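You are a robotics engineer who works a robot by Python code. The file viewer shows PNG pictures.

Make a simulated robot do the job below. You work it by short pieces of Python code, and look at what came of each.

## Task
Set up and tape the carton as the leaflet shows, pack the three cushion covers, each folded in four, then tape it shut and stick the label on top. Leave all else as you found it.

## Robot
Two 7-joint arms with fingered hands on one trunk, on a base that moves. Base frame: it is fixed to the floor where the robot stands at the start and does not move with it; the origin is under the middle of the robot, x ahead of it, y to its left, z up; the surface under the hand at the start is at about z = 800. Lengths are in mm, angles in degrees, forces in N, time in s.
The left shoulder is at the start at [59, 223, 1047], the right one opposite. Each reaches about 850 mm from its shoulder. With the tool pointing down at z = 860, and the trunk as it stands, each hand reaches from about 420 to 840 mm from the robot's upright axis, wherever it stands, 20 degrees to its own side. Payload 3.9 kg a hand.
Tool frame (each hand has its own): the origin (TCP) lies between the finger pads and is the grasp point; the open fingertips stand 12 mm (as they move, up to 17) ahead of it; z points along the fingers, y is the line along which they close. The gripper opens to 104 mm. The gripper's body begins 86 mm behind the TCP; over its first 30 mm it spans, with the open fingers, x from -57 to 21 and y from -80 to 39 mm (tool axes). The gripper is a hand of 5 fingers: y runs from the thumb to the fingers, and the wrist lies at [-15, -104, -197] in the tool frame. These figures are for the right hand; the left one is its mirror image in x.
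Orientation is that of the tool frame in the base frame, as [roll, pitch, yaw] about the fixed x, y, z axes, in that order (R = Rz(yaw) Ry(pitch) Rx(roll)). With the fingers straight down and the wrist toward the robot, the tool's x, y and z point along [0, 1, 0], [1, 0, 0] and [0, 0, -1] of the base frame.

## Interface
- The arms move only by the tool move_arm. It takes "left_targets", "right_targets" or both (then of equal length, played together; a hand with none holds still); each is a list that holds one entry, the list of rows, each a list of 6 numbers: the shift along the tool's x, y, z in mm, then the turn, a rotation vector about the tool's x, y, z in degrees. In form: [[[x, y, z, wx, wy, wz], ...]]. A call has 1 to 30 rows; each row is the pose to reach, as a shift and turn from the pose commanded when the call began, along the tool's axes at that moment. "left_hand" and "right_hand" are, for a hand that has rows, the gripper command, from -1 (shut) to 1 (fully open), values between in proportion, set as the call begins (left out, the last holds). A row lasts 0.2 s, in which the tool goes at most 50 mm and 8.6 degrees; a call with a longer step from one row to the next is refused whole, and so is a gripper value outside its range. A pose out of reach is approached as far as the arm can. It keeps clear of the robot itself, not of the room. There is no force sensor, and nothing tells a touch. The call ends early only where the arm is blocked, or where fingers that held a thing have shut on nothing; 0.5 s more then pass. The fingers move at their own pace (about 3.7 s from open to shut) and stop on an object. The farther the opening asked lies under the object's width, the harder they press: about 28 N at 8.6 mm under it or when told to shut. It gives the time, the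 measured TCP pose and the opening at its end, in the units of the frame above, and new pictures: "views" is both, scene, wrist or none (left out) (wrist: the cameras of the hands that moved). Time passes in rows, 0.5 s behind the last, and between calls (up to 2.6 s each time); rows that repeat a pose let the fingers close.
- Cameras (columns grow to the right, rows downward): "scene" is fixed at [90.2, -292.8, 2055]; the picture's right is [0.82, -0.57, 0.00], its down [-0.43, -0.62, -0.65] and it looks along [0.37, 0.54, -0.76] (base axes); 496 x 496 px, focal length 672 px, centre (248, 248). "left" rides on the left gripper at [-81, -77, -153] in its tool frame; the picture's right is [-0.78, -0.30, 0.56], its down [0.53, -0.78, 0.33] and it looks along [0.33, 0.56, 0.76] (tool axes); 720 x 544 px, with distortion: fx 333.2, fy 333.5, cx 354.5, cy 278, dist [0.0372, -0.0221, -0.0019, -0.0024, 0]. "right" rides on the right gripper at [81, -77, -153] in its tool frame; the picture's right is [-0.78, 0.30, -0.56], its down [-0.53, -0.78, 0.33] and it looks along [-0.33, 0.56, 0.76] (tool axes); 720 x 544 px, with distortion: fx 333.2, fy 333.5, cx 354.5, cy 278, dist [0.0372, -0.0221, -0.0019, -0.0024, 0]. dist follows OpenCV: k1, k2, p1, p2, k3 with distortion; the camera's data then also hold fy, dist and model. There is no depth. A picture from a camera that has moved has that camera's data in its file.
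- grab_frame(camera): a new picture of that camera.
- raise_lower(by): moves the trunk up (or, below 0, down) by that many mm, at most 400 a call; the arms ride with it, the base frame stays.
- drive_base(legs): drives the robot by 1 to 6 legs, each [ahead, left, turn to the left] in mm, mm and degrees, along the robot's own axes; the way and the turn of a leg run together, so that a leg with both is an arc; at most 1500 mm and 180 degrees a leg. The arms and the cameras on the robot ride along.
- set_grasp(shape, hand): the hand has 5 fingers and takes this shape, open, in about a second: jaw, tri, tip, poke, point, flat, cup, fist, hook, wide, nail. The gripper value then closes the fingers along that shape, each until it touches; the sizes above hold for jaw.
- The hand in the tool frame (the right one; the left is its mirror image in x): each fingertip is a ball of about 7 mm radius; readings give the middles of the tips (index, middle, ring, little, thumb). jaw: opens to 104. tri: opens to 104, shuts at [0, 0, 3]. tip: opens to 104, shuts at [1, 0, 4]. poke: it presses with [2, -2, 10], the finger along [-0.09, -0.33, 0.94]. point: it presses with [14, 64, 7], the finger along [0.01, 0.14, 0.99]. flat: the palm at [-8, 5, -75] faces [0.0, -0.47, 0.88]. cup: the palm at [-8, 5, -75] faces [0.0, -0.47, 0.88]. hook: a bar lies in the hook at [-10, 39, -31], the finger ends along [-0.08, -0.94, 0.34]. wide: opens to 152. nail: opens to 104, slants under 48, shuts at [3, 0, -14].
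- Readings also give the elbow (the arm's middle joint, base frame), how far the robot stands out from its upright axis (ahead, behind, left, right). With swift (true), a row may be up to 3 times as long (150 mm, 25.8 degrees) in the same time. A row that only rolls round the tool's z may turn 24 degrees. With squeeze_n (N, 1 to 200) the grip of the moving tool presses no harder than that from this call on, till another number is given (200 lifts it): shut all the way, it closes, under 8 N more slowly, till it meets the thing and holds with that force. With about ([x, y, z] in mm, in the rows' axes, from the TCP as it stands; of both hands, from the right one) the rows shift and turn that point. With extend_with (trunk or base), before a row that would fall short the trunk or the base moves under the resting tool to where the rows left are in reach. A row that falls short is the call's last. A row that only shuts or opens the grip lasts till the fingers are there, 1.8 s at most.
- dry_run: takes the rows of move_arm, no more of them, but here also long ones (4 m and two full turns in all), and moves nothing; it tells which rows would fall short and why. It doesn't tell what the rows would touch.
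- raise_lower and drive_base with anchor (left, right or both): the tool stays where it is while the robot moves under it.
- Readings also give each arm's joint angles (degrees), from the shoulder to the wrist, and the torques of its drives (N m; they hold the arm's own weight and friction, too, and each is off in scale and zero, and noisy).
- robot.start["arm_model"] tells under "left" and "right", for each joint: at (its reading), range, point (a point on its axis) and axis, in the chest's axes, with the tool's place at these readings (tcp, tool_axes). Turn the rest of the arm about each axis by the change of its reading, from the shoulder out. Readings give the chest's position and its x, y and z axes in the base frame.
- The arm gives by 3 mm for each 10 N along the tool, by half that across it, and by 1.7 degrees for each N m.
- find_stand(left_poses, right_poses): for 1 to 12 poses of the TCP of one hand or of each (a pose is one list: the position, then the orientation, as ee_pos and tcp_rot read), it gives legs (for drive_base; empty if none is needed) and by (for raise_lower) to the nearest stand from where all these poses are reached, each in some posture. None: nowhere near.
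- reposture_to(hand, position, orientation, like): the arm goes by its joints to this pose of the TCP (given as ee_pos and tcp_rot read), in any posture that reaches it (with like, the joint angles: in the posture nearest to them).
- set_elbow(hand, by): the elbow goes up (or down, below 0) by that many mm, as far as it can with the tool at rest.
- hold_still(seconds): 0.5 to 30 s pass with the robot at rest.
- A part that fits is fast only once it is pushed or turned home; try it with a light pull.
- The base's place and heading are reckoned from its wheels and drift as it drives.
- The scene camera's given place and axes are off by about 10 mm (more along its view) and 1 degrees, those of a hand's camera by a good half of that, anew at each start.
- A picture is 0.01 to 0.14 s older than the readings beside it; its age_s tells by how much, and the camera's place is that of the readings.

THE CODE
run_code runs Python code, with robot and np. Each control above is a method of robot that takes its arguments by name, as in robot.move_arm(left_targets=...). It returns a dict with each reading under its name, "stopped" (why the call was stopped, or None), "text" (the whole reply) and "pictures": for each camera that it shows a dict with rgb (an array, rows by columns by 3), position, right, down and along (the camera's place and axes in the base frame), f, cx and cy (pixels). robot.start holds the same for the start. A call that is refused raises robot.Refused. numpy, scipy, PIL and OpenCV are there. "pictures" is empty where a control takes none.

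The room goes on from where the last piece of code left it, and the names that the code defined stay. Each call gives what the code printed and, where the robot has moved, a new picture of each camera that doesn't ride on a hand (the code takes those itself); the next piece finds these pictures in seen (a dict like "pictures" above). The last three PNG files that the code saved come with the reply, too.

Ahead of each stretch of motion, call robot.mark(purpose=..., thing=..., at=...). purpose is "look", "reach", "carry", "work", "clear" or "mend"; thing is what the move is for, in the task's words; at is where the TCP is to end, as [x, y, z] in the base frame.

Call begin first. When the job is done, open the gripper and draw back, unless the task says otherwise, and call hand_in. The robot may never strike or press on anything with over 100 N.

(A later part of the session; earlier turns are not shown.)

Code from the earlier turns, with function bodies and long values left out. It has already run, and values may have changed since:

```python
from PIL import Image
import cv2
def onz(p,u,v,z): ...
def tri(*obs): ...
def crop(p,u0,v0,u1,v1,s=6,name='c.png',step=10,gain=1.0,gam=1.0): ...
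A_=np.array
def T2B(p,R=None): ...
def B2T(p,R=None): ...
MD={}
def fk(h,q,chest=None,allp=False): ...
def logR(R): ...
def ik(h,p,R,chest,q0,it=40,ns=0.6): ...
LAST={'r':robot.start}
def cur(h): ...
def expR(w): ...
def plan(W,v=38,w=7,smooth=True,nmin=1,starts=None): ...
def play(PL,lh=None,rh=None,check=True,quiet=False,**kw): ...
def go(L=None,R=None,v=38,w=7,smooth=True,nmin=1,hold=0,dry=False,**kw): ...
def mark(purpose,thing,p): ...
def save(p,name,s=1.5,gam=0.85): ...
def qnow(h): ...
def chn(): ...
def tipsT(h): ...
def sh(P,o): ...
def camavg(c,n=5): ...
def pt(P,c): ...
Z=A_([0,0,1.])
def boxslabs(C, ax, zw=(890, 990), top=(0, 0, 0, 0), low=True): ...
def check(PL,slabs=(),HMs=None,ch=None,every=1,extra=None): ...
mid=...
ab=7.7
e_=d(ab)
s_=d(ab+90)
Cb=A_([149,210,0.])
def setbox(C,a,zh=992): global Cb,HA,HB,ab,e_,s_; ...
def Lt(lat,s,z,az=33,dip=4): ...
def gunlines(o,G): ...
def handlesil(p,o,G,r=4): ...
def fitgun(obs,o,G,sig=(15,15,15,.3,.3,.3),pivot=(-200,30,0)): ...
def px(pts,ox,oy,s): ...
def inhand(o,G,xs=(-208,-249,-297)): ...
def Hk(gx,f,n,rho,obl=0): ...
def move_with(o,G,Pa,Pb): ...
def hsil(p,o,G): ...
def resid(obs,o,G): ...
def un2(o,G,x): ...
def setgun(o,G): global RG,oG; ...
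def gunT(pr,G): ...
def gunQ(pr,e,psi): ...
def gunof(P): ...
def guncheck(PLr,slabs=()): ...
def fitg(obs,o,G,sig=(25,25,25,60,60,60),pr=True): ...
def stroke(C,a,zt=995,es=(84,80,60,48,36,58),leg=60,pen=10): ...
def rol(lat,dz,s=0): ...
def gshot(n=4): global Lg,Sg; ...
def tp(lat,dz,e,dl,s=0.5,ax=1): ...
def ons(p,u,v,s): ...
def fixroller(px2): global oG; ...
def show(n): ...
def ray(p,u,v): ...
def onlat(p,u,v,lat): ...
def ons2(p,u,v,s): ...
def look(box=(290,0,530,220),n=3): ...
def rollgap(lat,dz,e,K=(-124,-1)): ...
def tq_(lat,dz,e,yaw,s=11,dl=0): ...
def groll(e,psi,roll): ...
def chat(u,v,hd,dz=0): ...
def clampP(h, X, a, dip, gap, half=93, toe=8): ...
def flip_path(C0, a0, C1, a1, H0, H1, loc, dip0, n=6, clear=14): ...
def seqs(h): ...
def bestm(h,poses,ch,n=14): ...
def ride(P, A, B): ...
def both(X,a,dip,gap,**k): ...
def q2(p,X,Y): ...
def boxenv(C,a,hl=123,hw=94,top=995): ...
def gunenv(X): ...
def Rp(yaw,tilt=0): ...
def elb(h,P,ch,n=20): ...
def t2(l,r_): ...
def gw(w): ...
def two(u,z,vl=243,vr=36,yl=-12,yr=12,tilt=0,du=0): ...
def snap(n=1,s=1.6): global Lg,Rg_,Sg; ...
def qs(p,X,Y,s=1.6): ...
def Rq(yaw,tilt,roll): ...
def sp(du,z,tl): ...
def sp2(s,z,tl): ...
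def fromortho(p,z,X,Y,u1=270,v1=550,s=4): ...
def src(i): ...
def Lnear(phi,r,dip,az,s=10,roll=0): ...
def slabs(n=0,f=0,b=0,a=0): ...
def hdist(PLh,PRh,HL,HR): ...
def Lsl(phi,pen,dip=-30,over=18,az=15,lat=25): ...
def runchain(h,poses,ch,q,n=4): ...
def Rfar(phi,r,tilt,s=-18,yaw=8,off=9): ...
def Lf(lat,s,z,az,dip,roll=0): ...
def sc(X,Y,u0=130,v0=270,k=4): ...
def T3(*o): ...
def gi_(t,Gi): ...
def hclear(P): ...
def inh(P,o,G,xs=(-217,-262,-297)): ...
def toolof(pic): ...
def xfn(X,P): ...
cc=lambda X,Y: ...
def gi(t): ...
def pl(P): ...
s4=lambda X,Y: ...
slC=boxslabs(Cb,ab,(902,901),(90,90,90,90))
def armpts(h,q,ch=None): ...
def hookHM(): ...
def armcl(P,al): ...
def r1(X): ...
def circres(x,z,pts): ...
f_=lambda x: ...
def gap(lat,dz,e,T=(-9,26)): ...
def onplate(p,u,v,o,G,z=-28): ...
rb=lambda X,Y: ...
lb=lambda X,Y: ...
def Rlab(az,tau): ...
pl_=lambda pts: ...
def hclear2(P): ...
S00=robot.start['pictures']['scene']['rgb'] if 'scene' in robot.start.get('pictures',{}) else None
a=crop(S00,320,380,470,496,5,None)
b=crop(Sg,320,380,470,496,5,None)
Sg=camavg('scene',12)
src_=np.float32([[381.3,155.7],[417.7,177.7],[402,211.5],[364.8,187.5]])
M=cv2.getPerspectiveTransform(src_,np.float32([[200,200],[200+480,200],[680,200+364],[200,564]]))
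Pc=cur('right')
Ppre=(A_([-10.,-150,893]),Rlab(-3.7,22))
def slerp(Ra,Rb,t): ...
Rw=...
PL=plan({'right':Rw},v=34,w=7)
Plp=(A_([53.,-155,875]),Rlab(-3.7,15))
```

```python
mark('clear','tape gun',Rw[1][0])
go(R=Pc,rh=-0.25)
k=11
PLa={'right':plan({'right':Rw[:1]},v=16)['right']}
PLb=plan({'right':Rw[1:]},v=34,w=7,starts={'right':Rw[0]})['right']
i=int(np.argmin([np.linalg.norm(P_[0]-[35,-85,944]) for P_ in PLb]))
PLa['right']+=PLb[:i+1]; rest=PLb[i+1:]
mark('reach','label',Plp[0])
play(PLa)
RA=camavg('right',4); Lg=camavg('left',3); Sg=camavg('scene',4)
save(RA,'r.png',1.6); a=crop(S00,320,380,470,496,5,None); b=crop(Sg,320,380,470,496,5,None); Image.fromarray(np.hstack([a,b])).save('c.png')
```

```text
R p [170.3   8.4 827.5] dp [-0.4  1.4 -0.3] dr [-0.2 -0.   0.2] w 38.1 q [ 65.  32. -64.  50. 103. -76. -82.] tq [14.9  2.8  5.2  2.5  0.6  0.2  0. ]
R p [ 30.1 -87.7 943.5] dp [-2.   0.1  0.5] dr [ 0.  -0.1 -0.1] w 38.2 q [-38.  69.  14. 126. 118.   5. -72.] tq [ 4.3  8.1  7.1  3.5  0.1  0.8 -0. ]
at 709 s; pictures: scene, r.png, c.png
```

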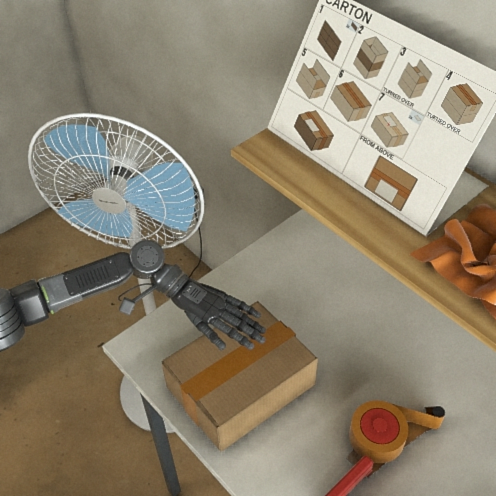

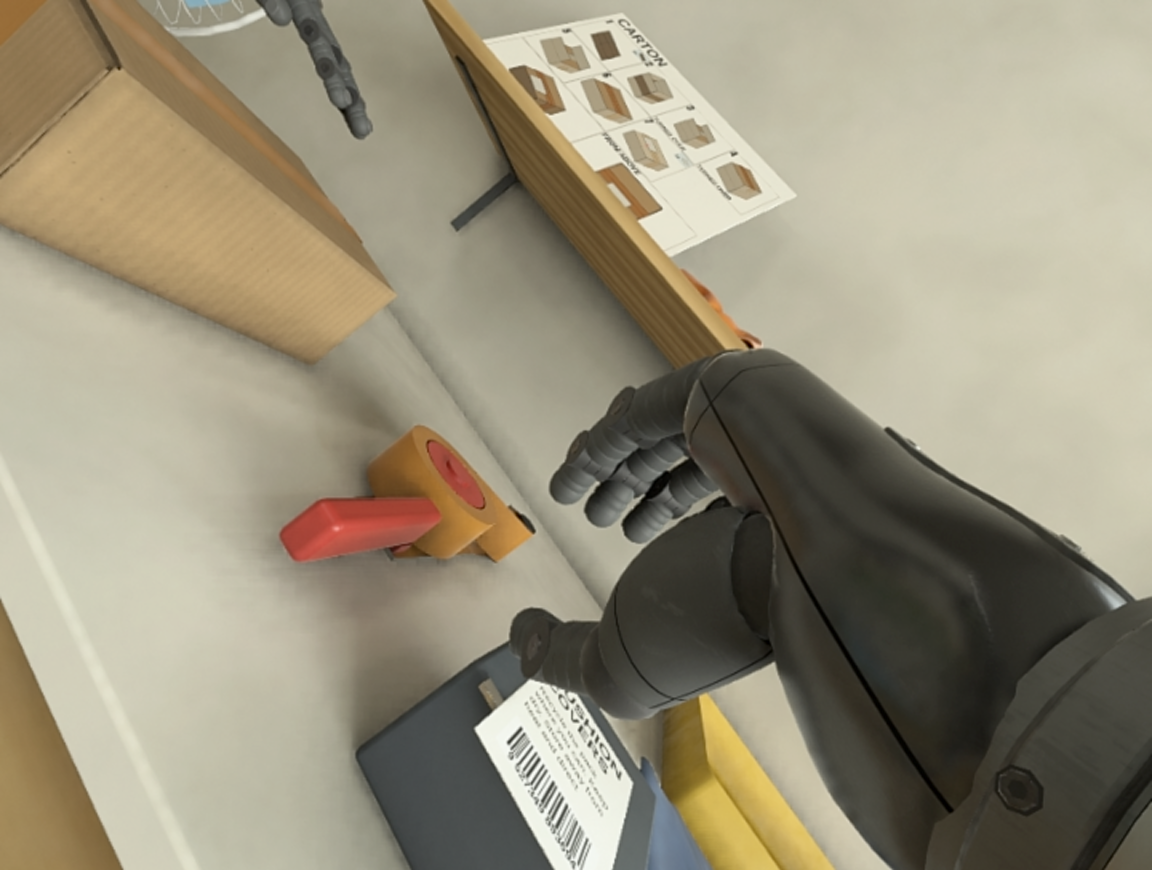

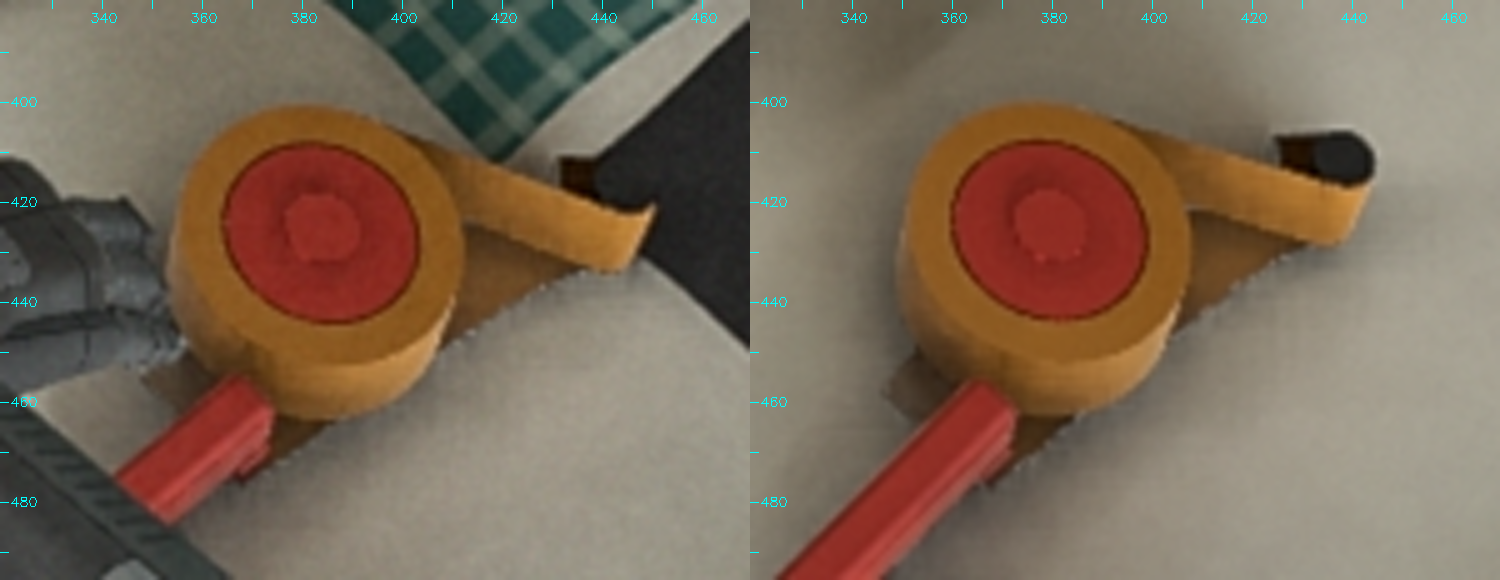

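```python
print(onz(*qs(RA,474,729),875),onz(*qs(RA,634,783),876))
play({'right':rest})
RB=camavg('right',4); save(RB,'r.png',1.6); print(RB['position'].round())
```

```text
[  44.72 -117.4   875.  ] [ 154.05 -201.28  876.  ]
R p [ -10.2 -148.6  893.2] dp [-0.2  1.4  0.2] dr [-0.3  0.1 -0. ] w 38.2 q [ -24.   -9.   32.  117.  128.  -28. -119.] tq [ 1.2  1.5  0.5  6.9  0.4 -0.5 -0. ]
[-176.  -58.  883.]
at 712 s; pictures: scene, r.png
```

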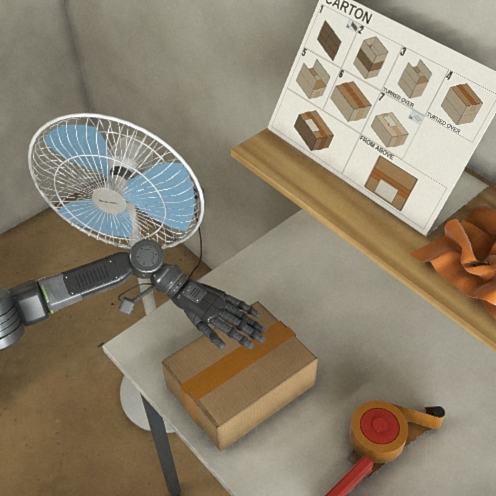

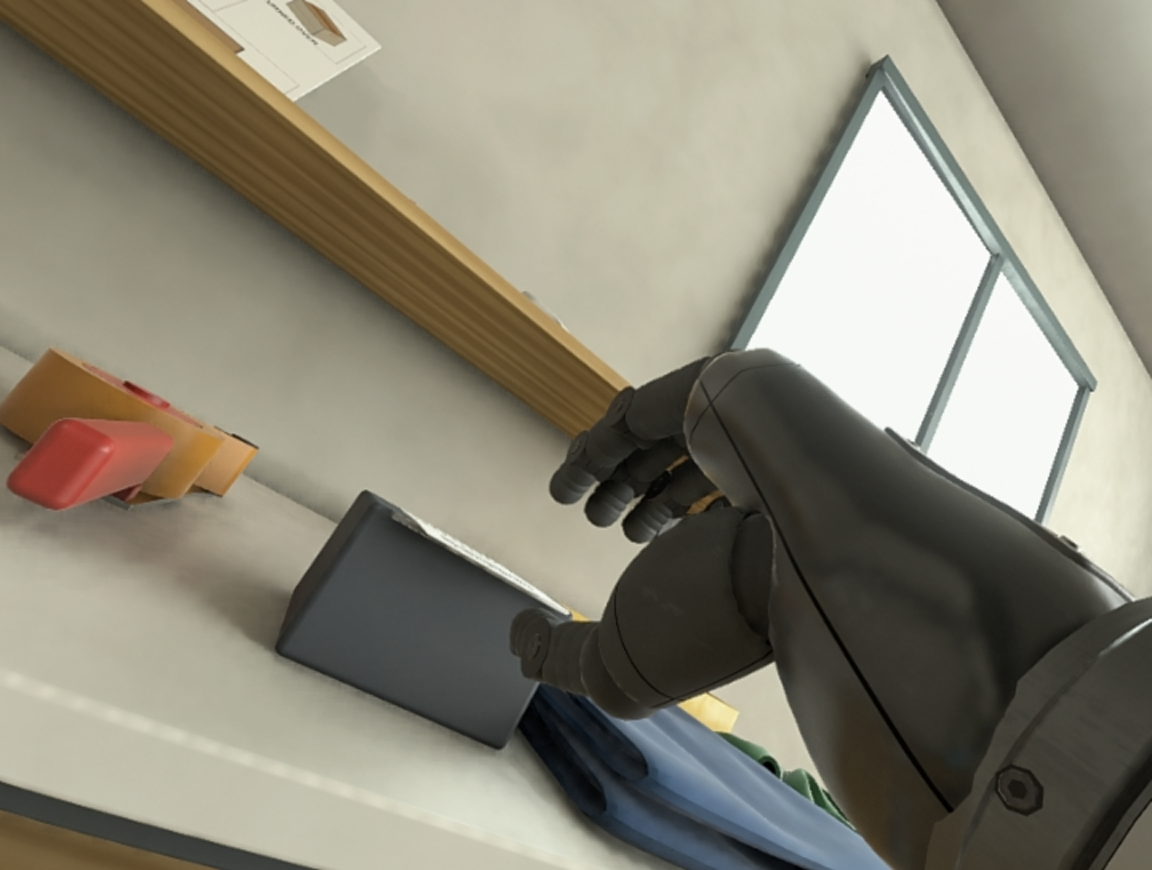

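```python
RB=camavg('right',6); crop(RB,230,300,370,400,8,'c.png',10,gam=0.8); crop(RA,285,410,410,544,7,'c2.png',10,gam=0.9)
Lg=camavg('left',5); crop(Lg,400,20,520,120,8,'c3.png',10,gam=1.0)
```

```text
at 712 s; pictures: c.png, c2.png, c3.png
```

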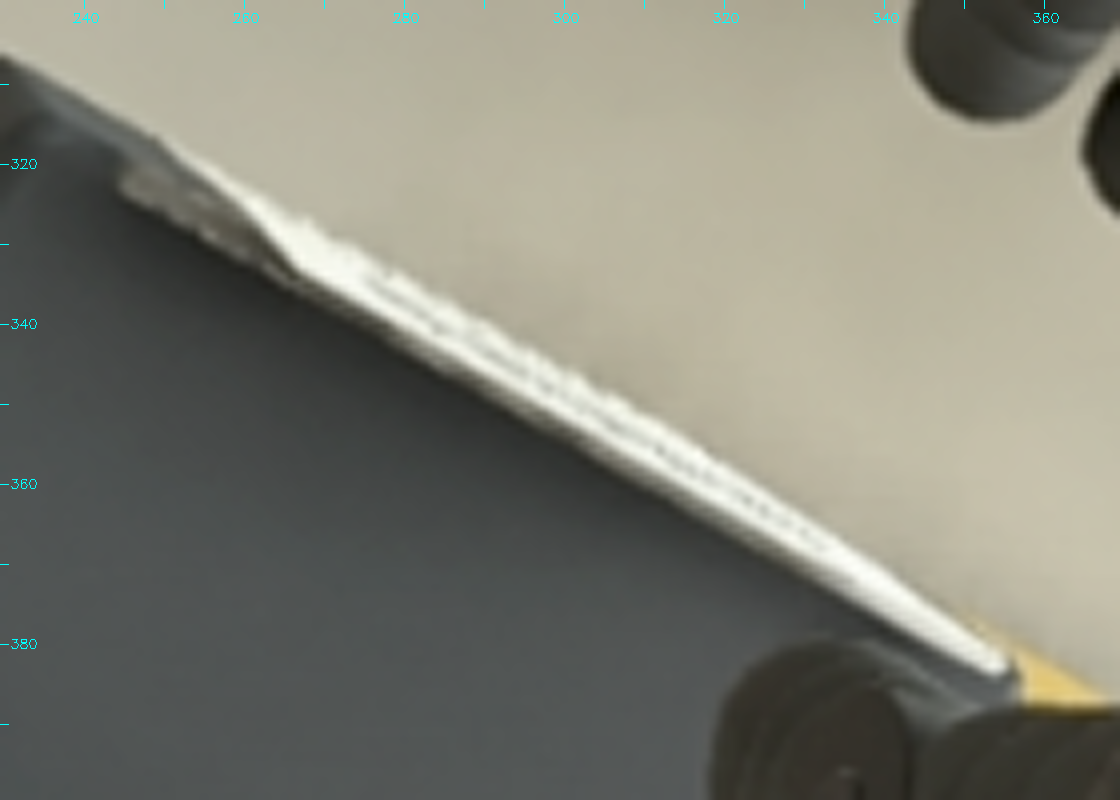

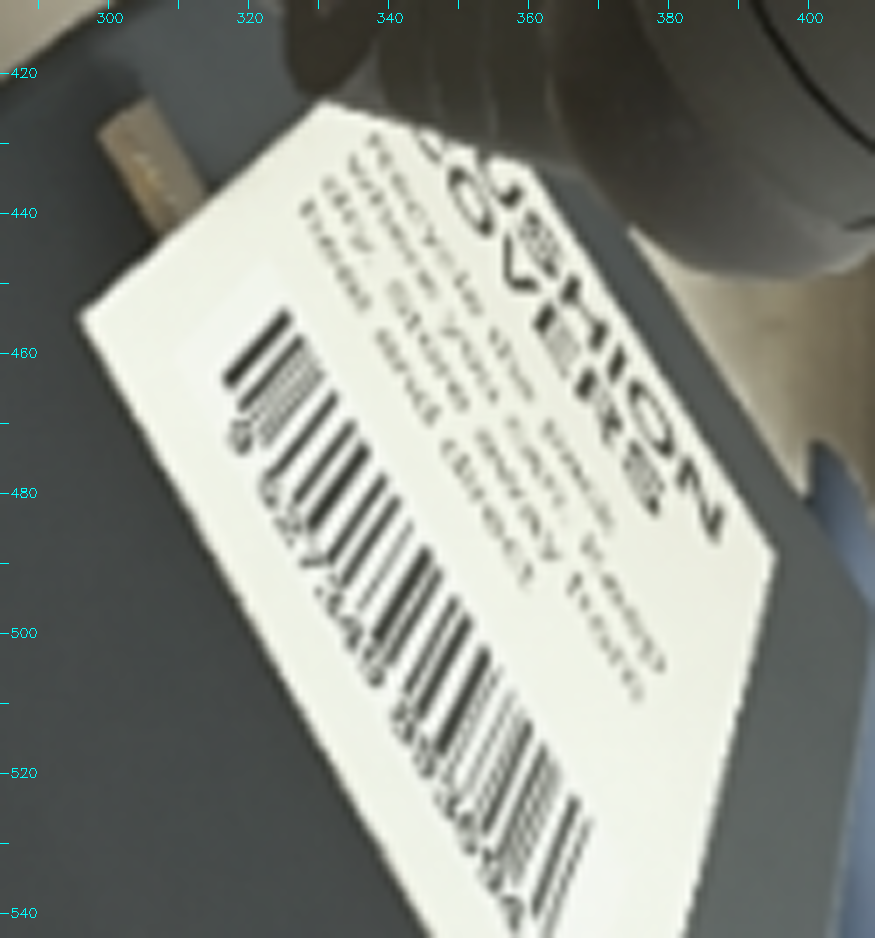

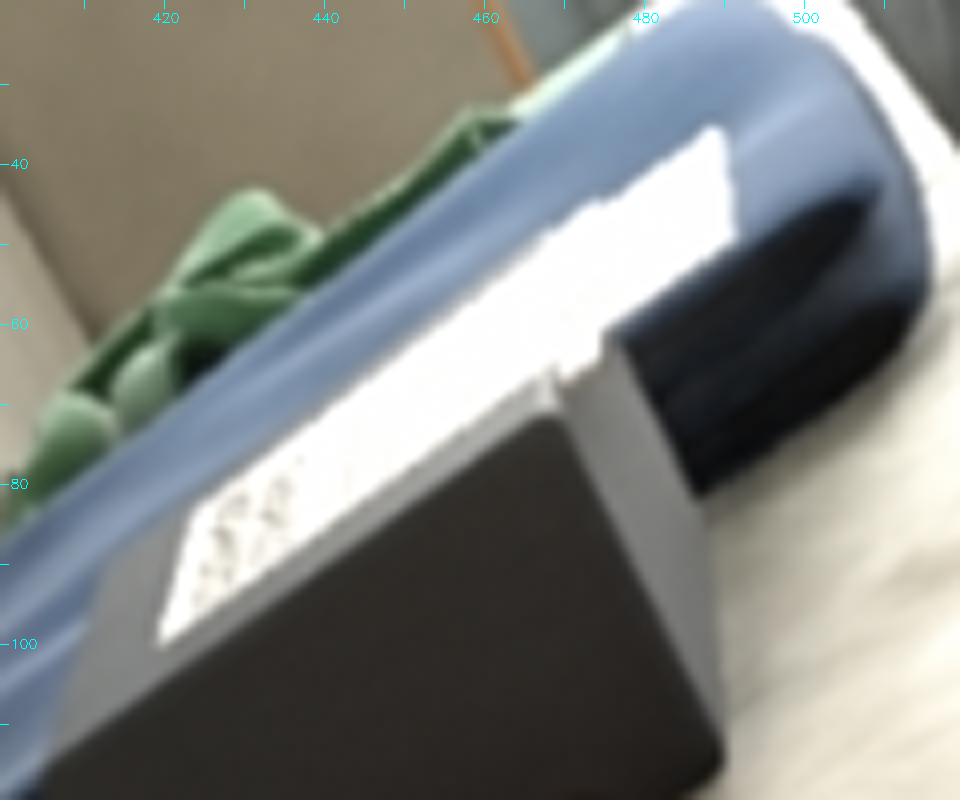

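```python
nl=tri((RA,295.7,454.5),(RB,266.2,332.8)); print('near left',nl,tri((RA,295.7,454.5),(RB,266.2,332.8),(Lg,491.5,49.3)))
print('near right',tri((RB,354.7,383.5),(Lg,489.3,35)))
print('far right',tri((RA,395.7,488.5),(Lg,423,84)),'far left',tri((RB,249.5,317.5),(Lg,419,100.3)))
print('lip left',tri((RA,298.3,428),(RB,243.7,322.5)))
z0=nl[0][2]; a=onz(RA,295.7,454.5,z0); b=onz(RA,346.5,543,z0); print(a,b,np.degrees(np.arctan2(*(b-a)[1::-1]))+90)
print(LAST['r']['right_fingertips'])
```

```text
near left (array([  41.9, -116.8,  876.6]), [0.2, 0.2]) (array([  47.7, -117.7,  874.7]), [1.2, 1.9, 1.0])
near right (array([  43.3, -194.4,  874.9]), [0.8, 0.8])
far right (array([ 158.5, -202.2,  875.1]), [0.5, 0.5]) far left (array([ 162.6, -127.1,  876.7]), [1.1, 1.1])
lip left (array([  67. , -106.5,  874.4]), [0.2, 0.2])
[  41.97 -116.56  876.6 ] [  38.23 -168.85  876.6 ] -4.094584317647332
[[5.9, 26.5, 3.3], [-11.5, 25.5, 4.3], [-27.4, 27.0, -0.2], [-41.9, 28.8, -12.1], [0.5, -28.6, 2.8]]
at 712 s; pictures: none, as the robot has not moved
```

```python
Sg=camavg('scene',6)
s4=lambda X,Y:(Sg,(X+.5)/4-.5+140,(Y+.5)/4-.5+270)
cs_=[onz(*s4(*p),904.5) for p in ((90,369),(313,628),(710,351),(471,125))]
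print([r1(c) for c in cs_])
Plp=(A_([49.3,-155.6,876]),Rlab(-4.2,6))
Plq=(Cb-33*e_-45*s_+951*Z,Rlab(ab,24))
W=[sh(Plp,[-25,2,2]),Plp,sh(Plp,[-15,0,15]),(A_([30.,-120,935]),Rlab(-4,12)),(A_([70.,100,980]),Rlab(-4,20)),sh(Plq,20*Z),Plq]
PL=plan({'right':W},v=38); check(PL,slC); go(R=W,dry=True);
```

```text
[array([-123.7,   89.3,  904.5]), array([-114.7,  -91. ,  904.5]), array([126.3, -88.3, 904.5]), array([116.3,  94.6, 904.5])]
right n 18 ikerr 66 marg 0 q [  -1.  -23.  -15.  103.  144.    6. -172.] {'table': (26, 'thumb', 3), 'disp': (-4, 'thumb', 3), 'box': (7, 'thumb', 17)}
18 rows: right hand would fall short: row 9, 10, 11, 12, 13, 14, 15, 16, 17, 18 (row 9: the arm would meet the robot's body; short by 11.0 mm and 0.0 degrees; another posture of the arm reaches the last pose; with extend_with the robot looks for a place from which the rows are in reach)
right fingertips at the last pose, as now bent (base frame): [[430.0, 283.0, 973.0], [431.0, 266.0, 973.0], [428.0, 250.0, 975.0], [419.0, 235.0, 982.0], [408.0, 276.0, 924.0]]
at 712 s; pictures: scene
```

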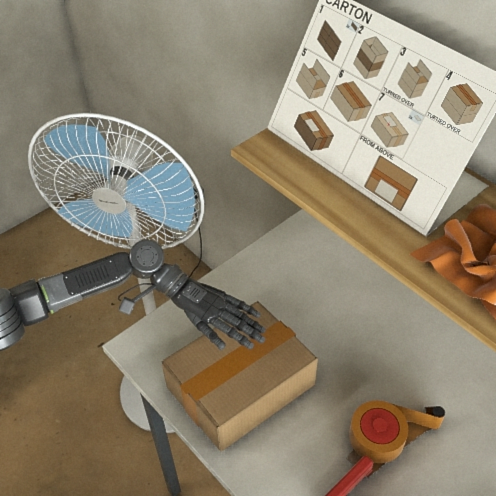

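```python
Cn=np.mean(cs_,0); ax=cs_[2]+cs_[3]-cs_[0]-cs_[1]; print(Cn,np.degrees(np.arctan2(ax[1],ax[0])))
ch=chn()
def swivel(h,P,q,n=40,step=3,j=1):
    out=[]
    for k in range(n):
        P_,Rt,pts,axs=fk(h,q,ch,True); J=np.vstack([np.cross(axs,P_-pts).T,200*axs.T]); nv=np.linalg.svd(J)[2][-1]
        if k==0: nv*=np.sign(nv[j])*np.sign(step)
        elif nv@last<0: nv=-nv
        last=nv; q,e=ik(h,*T2B(*P),ch,q+nv*abs(step)*2,20,0); out.append((q.copy(),e))
    return out
for P in (cur('right'),sh(Plp,[-15,0,40])):
    q0,e=ik('right',*T2B(*P),ch,qnow('right'),40,0)
    for q,e in swivel('right',P,q0)[::4]: print(q.round(),round(e),armpts('right',q)[3].round())
    print()
print(MD['right'].keys()); print(robot.start['arm_model']['right'])
```

```text
[160.54 301.44 904.5 ] -4.3591804564968015
[ -25.   -7.   31.  117.  132.  -26. -122.] 0 [-503.  -16.  888.]
[ -28.   -1.   26.  117.  149.  -22. -136.] 0 [-517.  -51.  894.]
[ -30.    3.   22.  117.  164.  -20. -149.] 0 [-524.  -75.  900.]
[ -30.    3.   22.  117.  164.  -20. -149.] 0 [-524.  -75.  900.]
[ -30.    3.   22.  117.  164.  -20. -149.] 0 [-524.  -75.  900.]
[ -30.    3.   22.  117.  164.  -20. -149.] 0 [-524.  -75.  900.]
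[ -30.    3.   22.  117.  164.  -20. -149.] 0 [-524.  -75.  900.]
[ -30.    3.   22.  117.  164.  -20. -149.] 0 [-524.  -75.  900.]
[ -30.    3.   22.  117.  164.  -20. -149.] 0 [-524.  -75.  900.]
[ -30.    3.   22.  117.  164.  -20. -149.] 0 [-524.  -75.  900.]

[  -9.  -12.   38.  103.  140.  -44. -134.] 0 [-422.   13.  868.]
[ -14.   -4.   29.  103.  155.  -39. -146.] 0 [-446.  -28.  869.]
[ -16.   -1.   26.  103.  164.  -38. -153.] 0 [-454.  -49.  871.]
[ -16.   -1.   26.  103.  164.  -38. -153.] 0 [-454.  -49.  871.]
[ -16.   -1.   26.  103.  164.  -38. -153.] 0 [-454.  -49.  871.]
[ -16.   -1.   26.  103.  164.  -38. -153.] 0 [-454.  -49.  871.]
[ -16.   -1.   26.  103.  164.  -38. -153.] 0 [-454.  -49.  871.]
[ -16.   -1.   26.  103.  164.  -38. -153.] 0 [-454.  -49.  871.]
[ -16.   -1.   26.  103.  164.  -38. -153.] 0 [-454.  -49.  871.]
[ -16.   -1.   26.  103.  164.  -38. -153.] 0 [-454.  -49.  871.]

dict_keys(['ax', 'K', 'K2', 'pt', 'at', 'tcp', 'Rt', 'rg'])
{'at': [123.19, 7.46, -90.87, 108.78, -103.61, 91.76, -78.82], 'range': [[-66.0, 170.0], [-23.0, 147.0], [-147.0, 147.0], [2.0, 144.0], [-164.0, 164.0], [-115.0, 115.0], [-172.0, 172.0]], 'point': [[39.5, -156.0, 0.2], [39.5, -225.5, 0.0], [121.1, -238.4, 53.4], [313.6, -248.5, 179.1], [314.9, -149.7, 178.4], [282.7, 51.9, 154.3], [322.8, 52.1, 116.6]], 'axis': [[0.0004, -1.0, -0.0023], [0.5478, 0.0022, -0.8366], [0.8296, -0.1308, 0.5429], [-0.5461, 0.0129, 0.8376], [-0.1568, 0.9806, -0.1173], [-0.6713, -0.1929, -0.7156], [0.7289, 0.0034, -0.6846]], 'slides': [False, False, False, False, False, False, False], 'tcp': [419.1, 67.7, -22.3], 'tool_axes': [[-0.0018, 1.0, 0.003], [0.9854, 0.0012, 0.1701], [0.1701, 0.0033, -0.9854]]}
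at 712 s; pictures: none, as the robot has not moved
```

```python
setbox([160.5,301.4],-4.4,905); slC=boxslabs(Cb,ab,(902,901),(90,90,90,90))
P1=(A_([25.,-150,950]),Rlab(-4,10)); P2=(Cb-60*e_-55*s_+1005*Z,Rlab(ab,24))
q1,e1=ik('right',*T2B(*P1),ch,qnow('right'),60); print(q1.round(),e1)
for like in ([20,-3,-51,91,95,67,-101],[30,20,-70,100,110,80,-90]):
    q2,e2=ik('right',*T2B(*P2),ch,like,60); print(q2.round(),round(e2),armpts('right',q2)[3].round())
    for t in np.linspace(0,1,9):
        q=q1+(q2-q1)*t; p,R=B2T(*fk('right',q,ch)); print(round(t,2),p.round(),R[:,2].round(2),R[:,1].round(2),armpts('right',q)[3].round())
```

```text
[ -13.  -12.   36.  114.  131.  -34. -123.] 7.798096258892706e-05
[  20.   -3.  -52.  102.  101.   63. -111.] 0 [-264.    6.  882.]
0.0 [  25. -150.  950.] [ 0.98 -0.07 -0.17] [ 0.17 -0.01  0.98] [-444.   12.  872.]
0.12 [ 78. -99. 947.] [ 0.97 -0.02 -0.24] [ 0.24 -0.1   0.97] [-419.   11.  867.]
0.25 [119. -40. 950.] [ 0.95  0.03 -0.31] [ 0.31 -0.14  0.94] [-395.   11.  865.]
0.38 [146.  22. 957.] [ 0.93  0.07 -0.36] [ 0.37 -0.16  0.92] [-371.   10.  864.]
0.5 [159.  83. 967.] [ 0.91  0.08 -0.41] [ 0.42 -0.14  0.9 ] [-348.   10.  865.]
0.62 [159. 138. 978.] [ 0.89  0.07 -0.44] [ 0.45 -0.12  0.89] [-326.   10.  867.]
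0.75 [147. 186. 988.] [ 0.89  0.04 -0.46] [ 0.46 -0.09  0.88] [-304.    9.  871.]
0.88 [125. 224. 998.] [ 0.9  -0.01 -0.45] [ 0.44 -0.06  0.89] [-284.    7.  876.]
1.0 [  96.  251. 1005.] [ 0.91 -0.07 -0.41] [ 0.41 -0.03  0.91] [-264.    6.  882.]
[  35.    6.  -69.  102.  113.   82. -105.] 0 [-185.  -36.  919.]
0.0 [  25. -150.  950.] [ 0.98 -0.07 -0.17] [ 0.17 -0.01  0.98] [-444.   12.  872.]
0.12 [ 91. -91. 964.] [ 0.98  0.01 -0.21] [ 0.21 -0.13  0.97] [-407.    7.  865.]
0.25 [139. -20. 983.] [ 0.96  0.09 -0.26] [ 0.28 -0.2   0.94] [-371.    2.  863.]
0.38 [ 167.   53. 1001.] [ 0.94  0.15 -0.32] [ 0.35 -0.22  0.91] [-336.   -3.  864.]
0.5 [ 175.  123. 1016.] [ 0.91  0.18 -0.37] [ 0.41 -0.2   0.89] [-303.   -8.  869.]
0.62 [ 167.  182. 1024.] [ 0.89  0.17 -0.42] [ 0.45 -0.17  0.88] [-270.  -14.  878.]
0.75 [ 148.  224. 1023.] [ 0.88  0.12 -0.45] [ 0.46 -0.12  0.88] [-240.  -20.  889.]
0.88 [ 123.  248. 1016.] [ 0.89  0.04 -0.45] [ 0.45 -0.07  0.89] [-212.  -27.  903.]
1.0 [  96.  251. 1005.] [ 0.91 -0.07 -0.41] [ 0.41 -0.03  0.91] [-185.  -36.  919.]
at 712 s; pictures: none, as the robot has not moved
```

```python
Lwait=Lt(62,60,975,15,12)
Rw=[sh(Plp,[-28,3,4]),Plp]
PL=plan({'right':Rw,'left':[mid('left',Lwait,3*Z,.6),Lwait]},v=16,w=6); check(PL,slC)
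mark('reach','label',Plp[0])
play(PL,rh=-0.45); print(LAST['r']['right_fingertips'],tipsT('right').round(1))
RC=camavg('right',3); crop(RC,230,260,460,460,5,'c.png',20,gam=0.7); Lg=camavg('left',3); save(Lg,'l.png',1.6)
```

```text
right n 8 ikerr 0 marg 7 q [  -2.  -15.   46.   92.  133.  -54. -134.] {'table': (19, 'thumb', 7), 'disp': (-7, 'thumb', 7)}
left n 8 ikerr 22 marg 17 q [ 75.  25. -59.  29. 115. -83. -88.] {'fan': (39, 'wrist', 7), 'box': (54, 'fing', 0)}
hands 446 0
left hand would fall short: row 7, 8 (row 7: joint 4 at its end (1 is at the shoulder); short by 9.0 mm and 1.0 degrees; the last pose is in reach with the trunk moved by -50.0 mm; with extend_with the robot looks for a place from which the rows are in reach)
left fingertips at the last pose, as now bent (base frame): [[493.0, 390.0, 975.0], [519.0, 387.0, 973.0], [535.0, 403.0, 971.0], [550.0, 433.0, 981.0], [452.0, 422.0, 986.0]]
right fingertips at the last pose, as now bent (base frame): [[407.0, -138.0, 902.0], [408.0, -154.0, 902.0], [405.0, -171.0, 903.0], [394.0, -186.0, 906.0], [400.0, -144.0, 848.0]]
Traceback (most recent call last):
  File "code457", line 5, in <module>
    play(PL,rh=-0.45); print(LAST['r']['right_fingertips'],tipsT('right').round(1))
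    ~~~~^^^^^^^^^^^^^
  File "code10", line 58, in play
    if 'would fall short' in dr['text'] and any('would fall short' in k_ for k_ in dr): print(dr['text']); raise RuntimeError('dry run')
                                                                                                           ^^^^^^^^^^^^^^^^^^^^^^^^^^^^^
RuntimeError: dry run
at 712 s; pictures: scene
```

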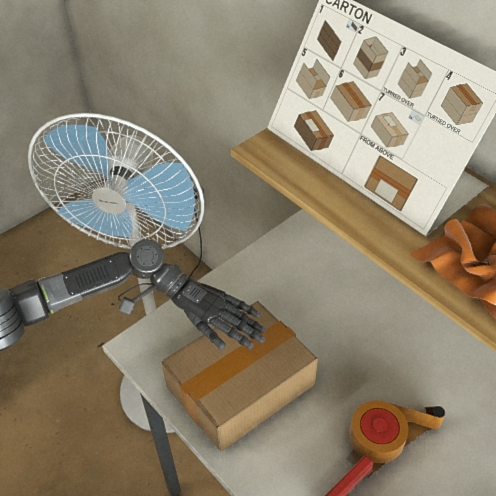

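```python
Lwait=Lt(45,50,975,28,10)
PL=plan({'right':Rw,'left':[mid('left',Lwait,2*Z,.6),Lwait]},v=16,w=6); check(PL,slC)
mark('reach','label',Plp[0])
play(PL,rh=-0.45); print(LAST['r']['right_fingertips'],tipsT('right').round(1))
RC=camavg('right',3); crop(RC,230,260,460,460,5,'c.png',20,gam=0.7); Lg=camavg('left',3); save(Lg,'l.png',1.6)
```

```text
right n 7 ikerr 0 marg 7 q [  -2.  -15.   45.   92.  133.  -54. -134.] {'table': (19, 'thumb', 6), 'disp': (-7, 'thumb', 6)}
left n 7 ikerr 0 marg 44 q [ 65.  37. -57.  57. 113. -65. -69.] {'fan': (100, 'wrist', 6), 'box': (54, 'fing', 0)}
hands 444 0
R p [  49.  -153.9  876.8] dp [-0.3  1.7  0.8] dr [-0.1  0.1 -0. ] w 28.5 q [ -12.   -1.   27.   93.  162.  -44. -154.] tq [ 2.9  1.9  1.   6.7  0.3 -0.8 -0. ]
L p [173.1 431.3 922.4] dp [-0.2  1.4 -0.4] dr [-0.   0.1 -0. ] w 0.0 q [ 67.  38. -61.  57. 117. -64. -69.] tq [17.3  2.8  6.   2.2  0.8  0.4  0. ]
[[6.2, 20.9, 3.9], [-11.2, 22.5, 3.7], [-27.0, 21.6, -0.3], [-42.9, 23.9, -11.4], [-1.1, -21.9, 3.0]] [[  55.6 -148.2  897.2]
 [  54.3 -165.5  898.8]
 [  49.  -181.   898.4]
 [  37.1 -196.   901.9]
 [  49.6 -155.1  854.7]]
at 715 s; pictures: scene, c.png, l.png
```

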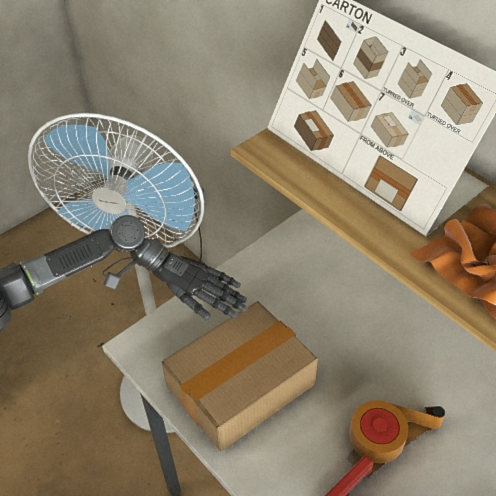

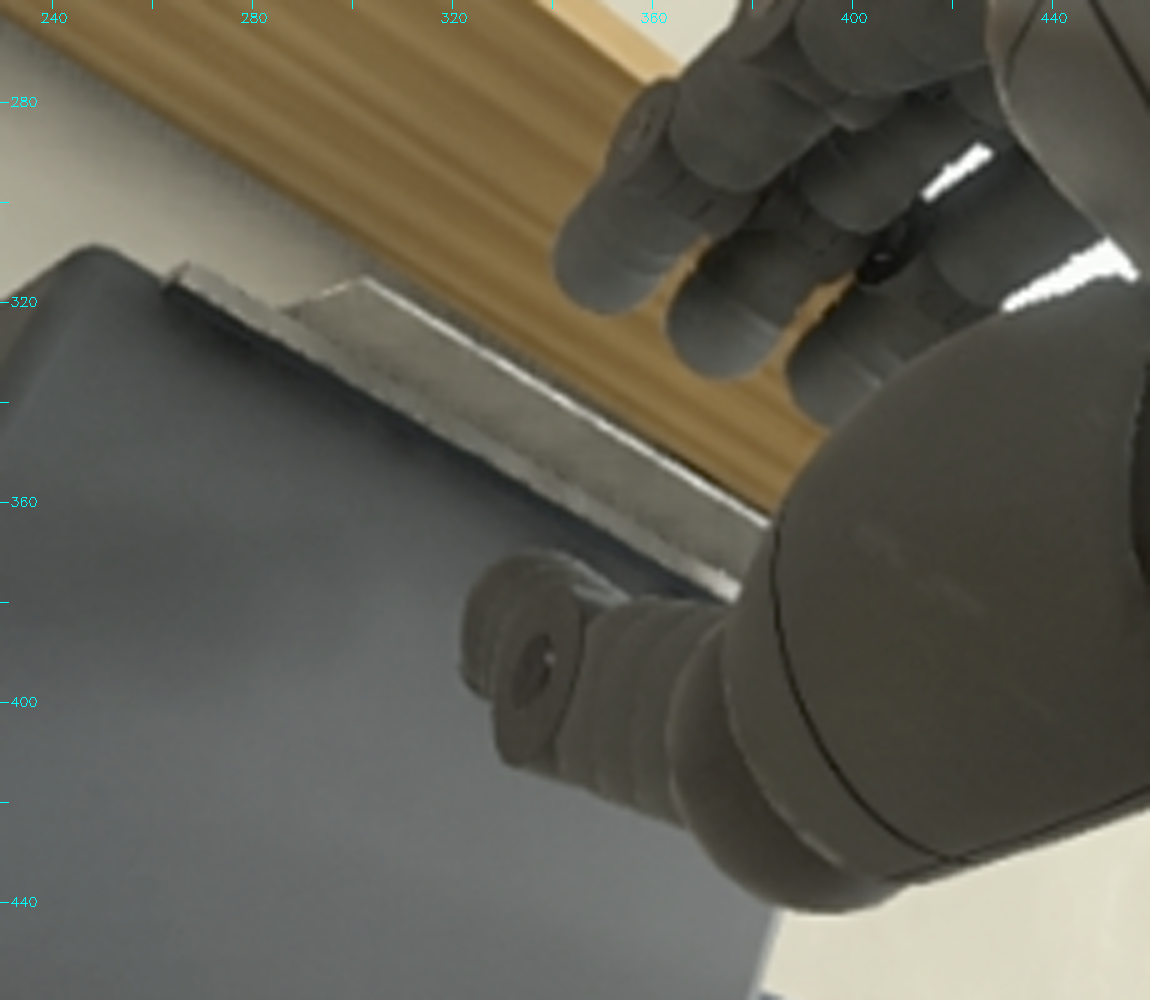

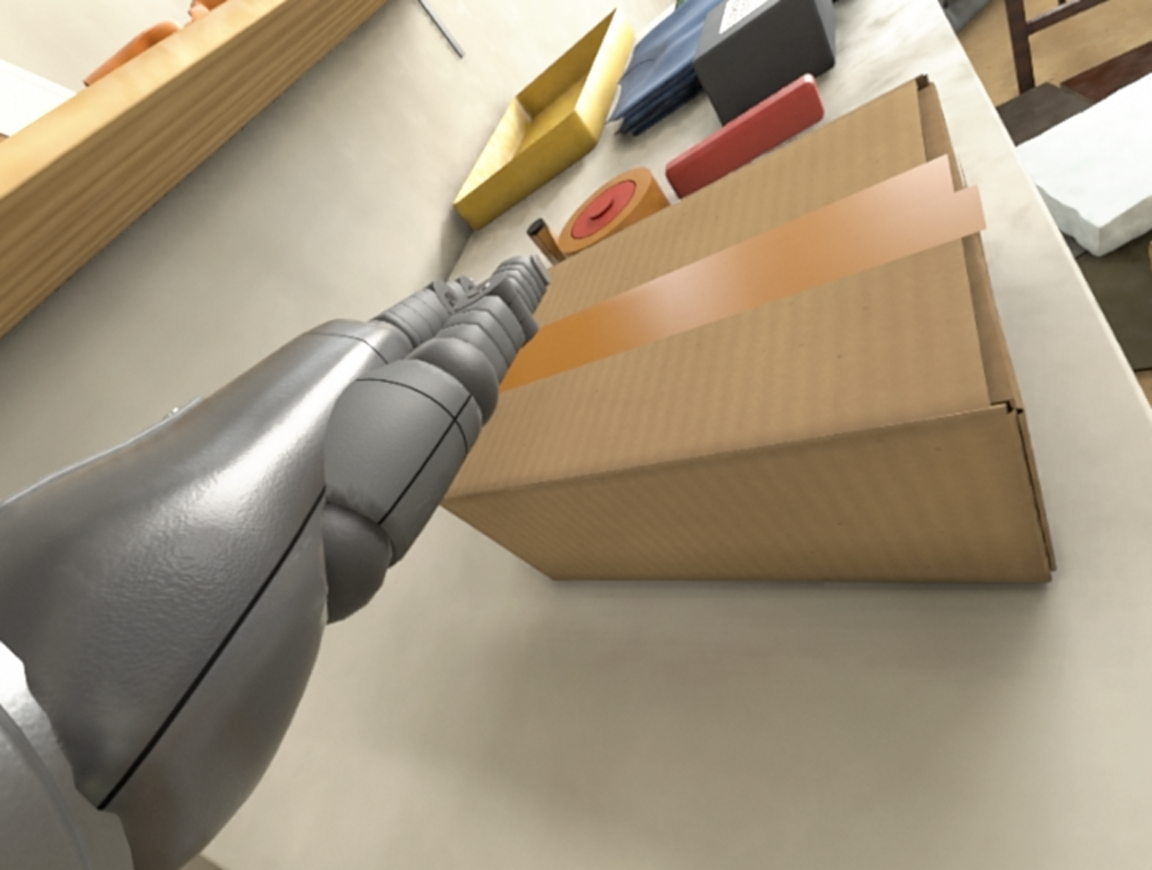

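```python
nl=tri((RA,295.7,454.5),(RB,266.2,332.8),(RC,302,315.3)); print(nl)
print('lip',tri((RA,298.3,428),(RB,243.7,322.5),(RC,264,314.5)))
du=float(np.clip(nl[0][0]-2.8+11-49.3,0,4)); Pp=(A_([49.3+du,-156.5,nl[0][2]-0.3]),Plp[1]); print(Pp[0])
go(R=[Pp],v=4)
go(R=Pp,rh=-1,squeeze_n=14,hold=1); print(LAST['r']['right_fingertips'],tipsT('right').round(1))
RD=camavg('right',3); crop(RD,230,260,460,460,5,'c.png',20,gam=0.7)
```

```text
(array([  43.6, -117.2,  875.9]), [0.5, 0.6, 0.5])
lip (array([  68.6, -106.8,  873.8]), [0.3, 0.6, 0.3])
[  51.8 -156.5  875.6]
R p [  51.6 -154.2  875.9] dp [-0.2  2.3  0.3] dr [0.  0.1 0.1] w 28.5 q [ -11.   -1.   27.   92.  162.  -44. -154.] tq [ 3.2  2.8 -0.1  6.7  0.2 -0.7 -0.1]
R p [  51.6 -154.3  876.5] dp [-0.2  2.2  0.9] dr [-0.1  0.  -0. ] w 0.0 q [ -11.   -1.   27.   92.  162.  -44. -154.] tq [ 3.3  2.3  0.2  5.3  0.2 -0.5 -0.1]
[[7.7, 3.8, 5.1], [-10.7, 4.7, 3.7], [-27.3, 4.4, 0.8], [-42.3, 2.3, -12.1], [0.5, -6.6, 2.8]] [[  57.6 -147.   879.7]
 [  55.  -165.3  880.8]
 [  50.9 -181.6  880.8]
 [  36.7 -195.6  880.1]
 [  53.7 -154.   869.6]]
at 717 s; pictures: scene, c.png
```

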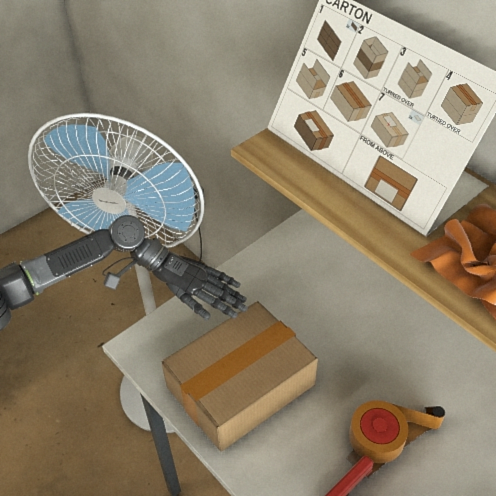

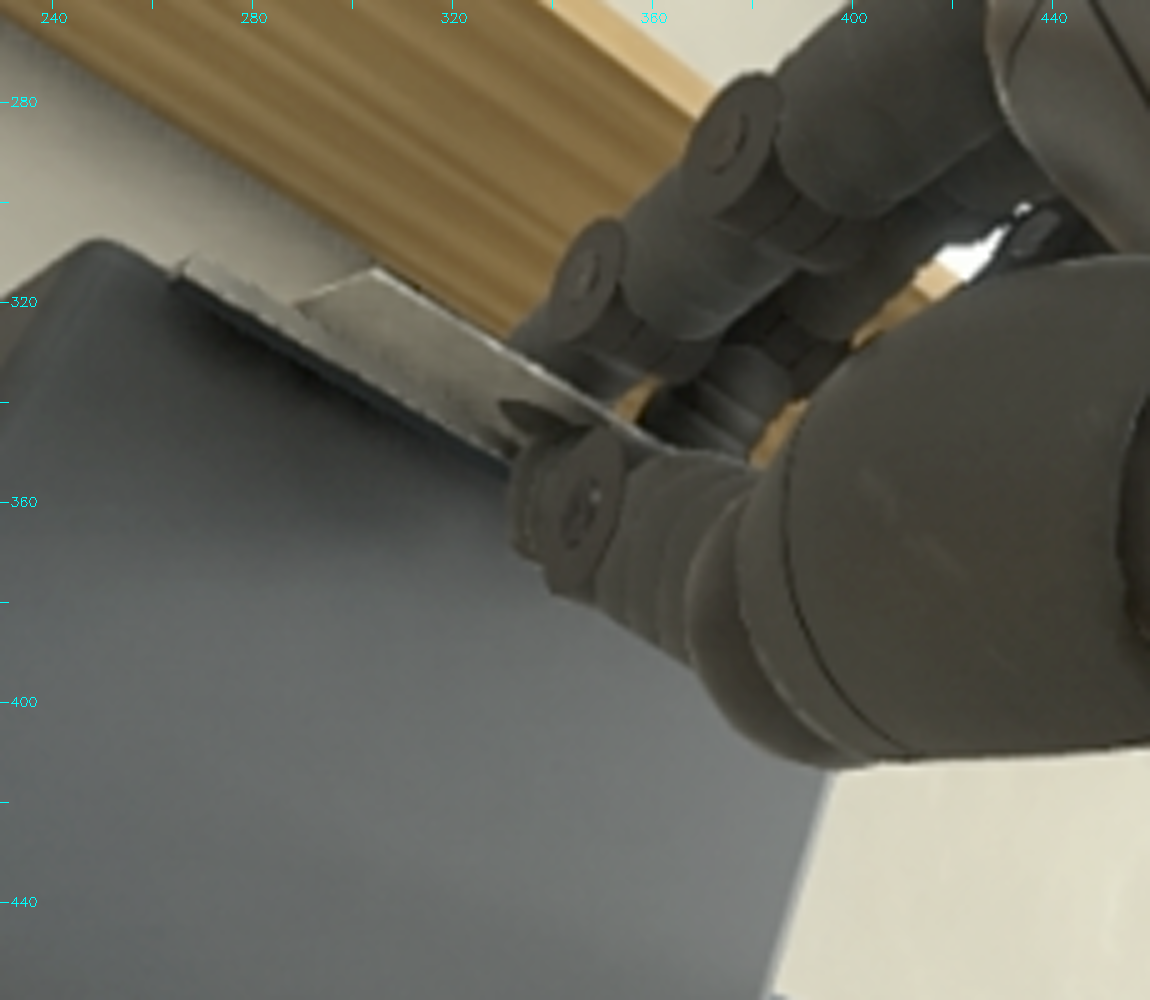

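```python
Lg0=camavg('left',3)
W=[sh(Pp,[-10,0.7,2]),sh(Pp,[-28,2,10])]
mark('carry','label',W[-1][0])
go(R=W,v=7); print(LAST['r']['right_fingertips'])
RD=camavg('right',3); crop(RD,180,220,460,480,4,'c.png',20,gam=0.7); Lg=camavg('left',3)
Image.fromarray(np.hstack([crop(Lg0,410,0,560,100,4,None),crop(Lg,410,0,560,100,4,None)])).save('c2.png')
```

```text
R p [  23.7 -152.6  885.9] dp [-0.1  1.9  0.3] dr [-0.1  0.1 -0.1] w 0.0 q [ -16.   -2.   27.   98.  163.  -44. -154.] tq [ 2.   2.4  0.7  6.9  0.3 -0.7 -0.1]
[[7.0, 4.0, 3.8], [-11.3, 7.1, 3.1], [-27.2, -0.2, -0.8], [-42.3, 2.3, -12.1], [-0.5, -5.3, 3.4]]
at 718 s; pictures: scene, c.png, c2.png
```

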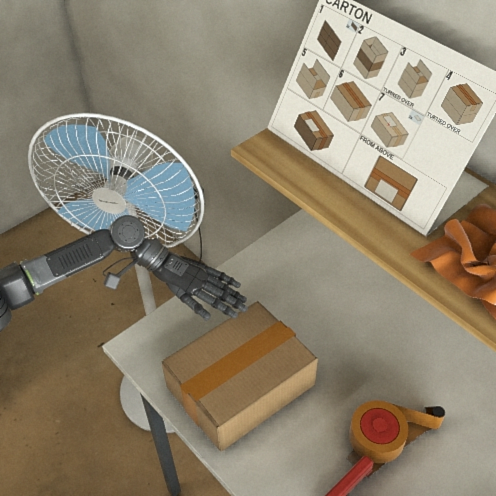

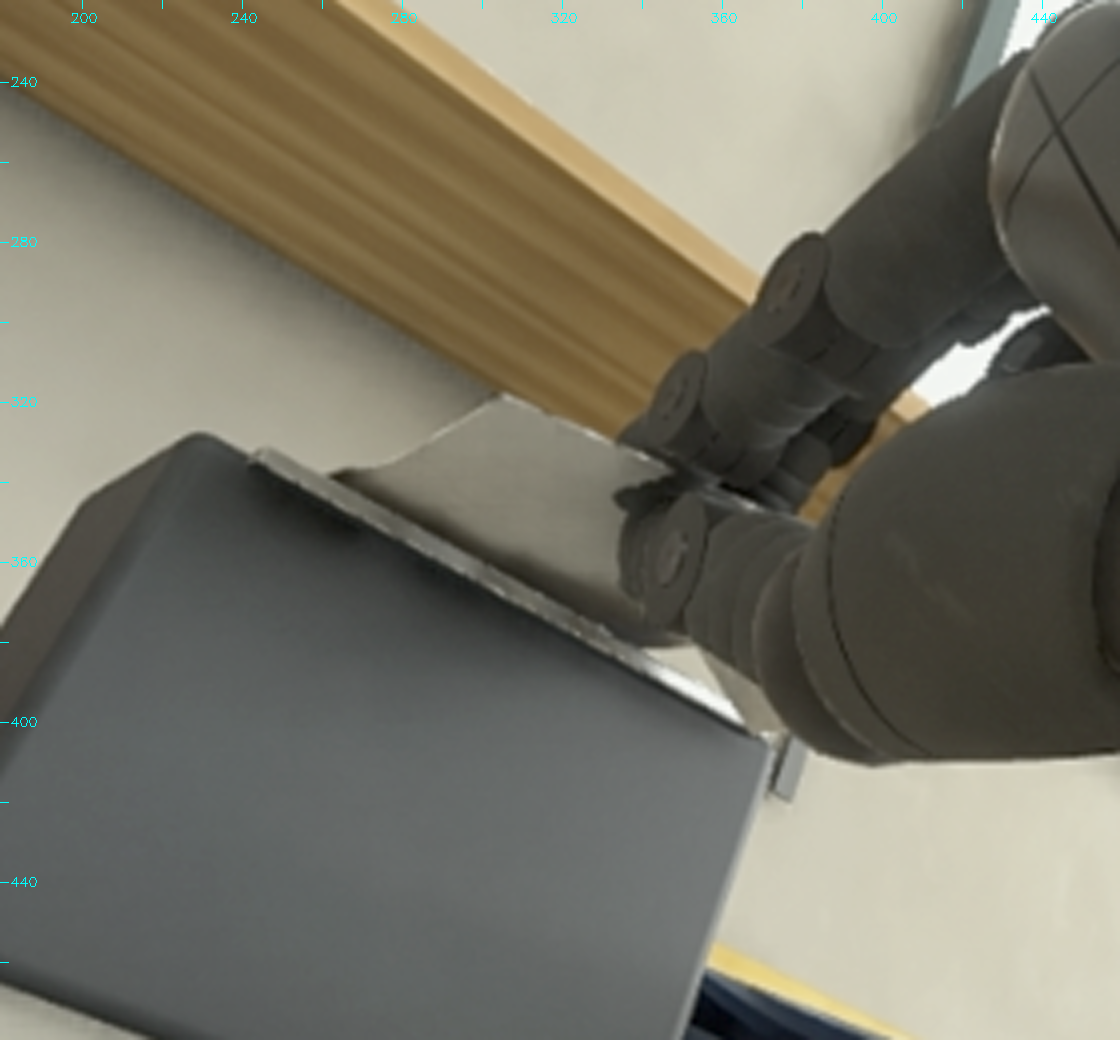

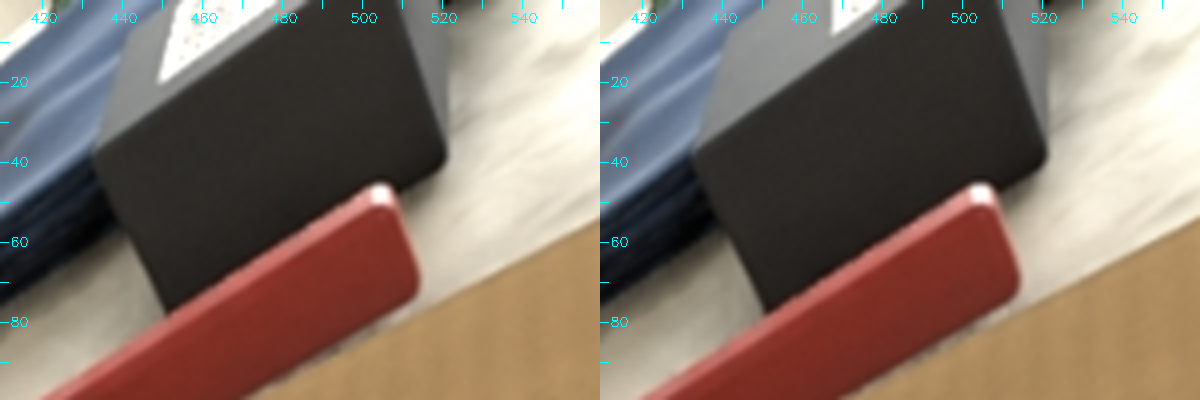

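```python
P1=(A_([22.,-152,975]),Rlab(-4,8))
W=[sh(Pp,[-36,3,40]),P1]
mark('carry','label',P1[0])
go(R=W,v=18); print(LAST['r']['right_fingertips'])
RD=camavg('right',3); crop(RD,180,220,480,520,3.5,'c.png',20,gam=0.7); Lg=camavg('left',3); save(Lg,'l.png',1.6)
```

```text
R p [  21.4 -150.2  975. ] dp [-0.6  1.8  0. ] dr [ 0.1 -0.2 -0.1] w 0.0 q [ -19.   -1.   27.  117.  156.  -26. -142.] tq [ 2.2  2.5  1.   6.3  0.3 -1.  -0.2]
[[6.9, 2.3, 4.0], [-10.6, 5.8, 2.7], [-27.2, -0.2, -0.8], [-42.3, 2.3, -12.1], [-0.4, -7.2, 2.8]]
at 720 s; pictures: scene, c.png, l.png
```

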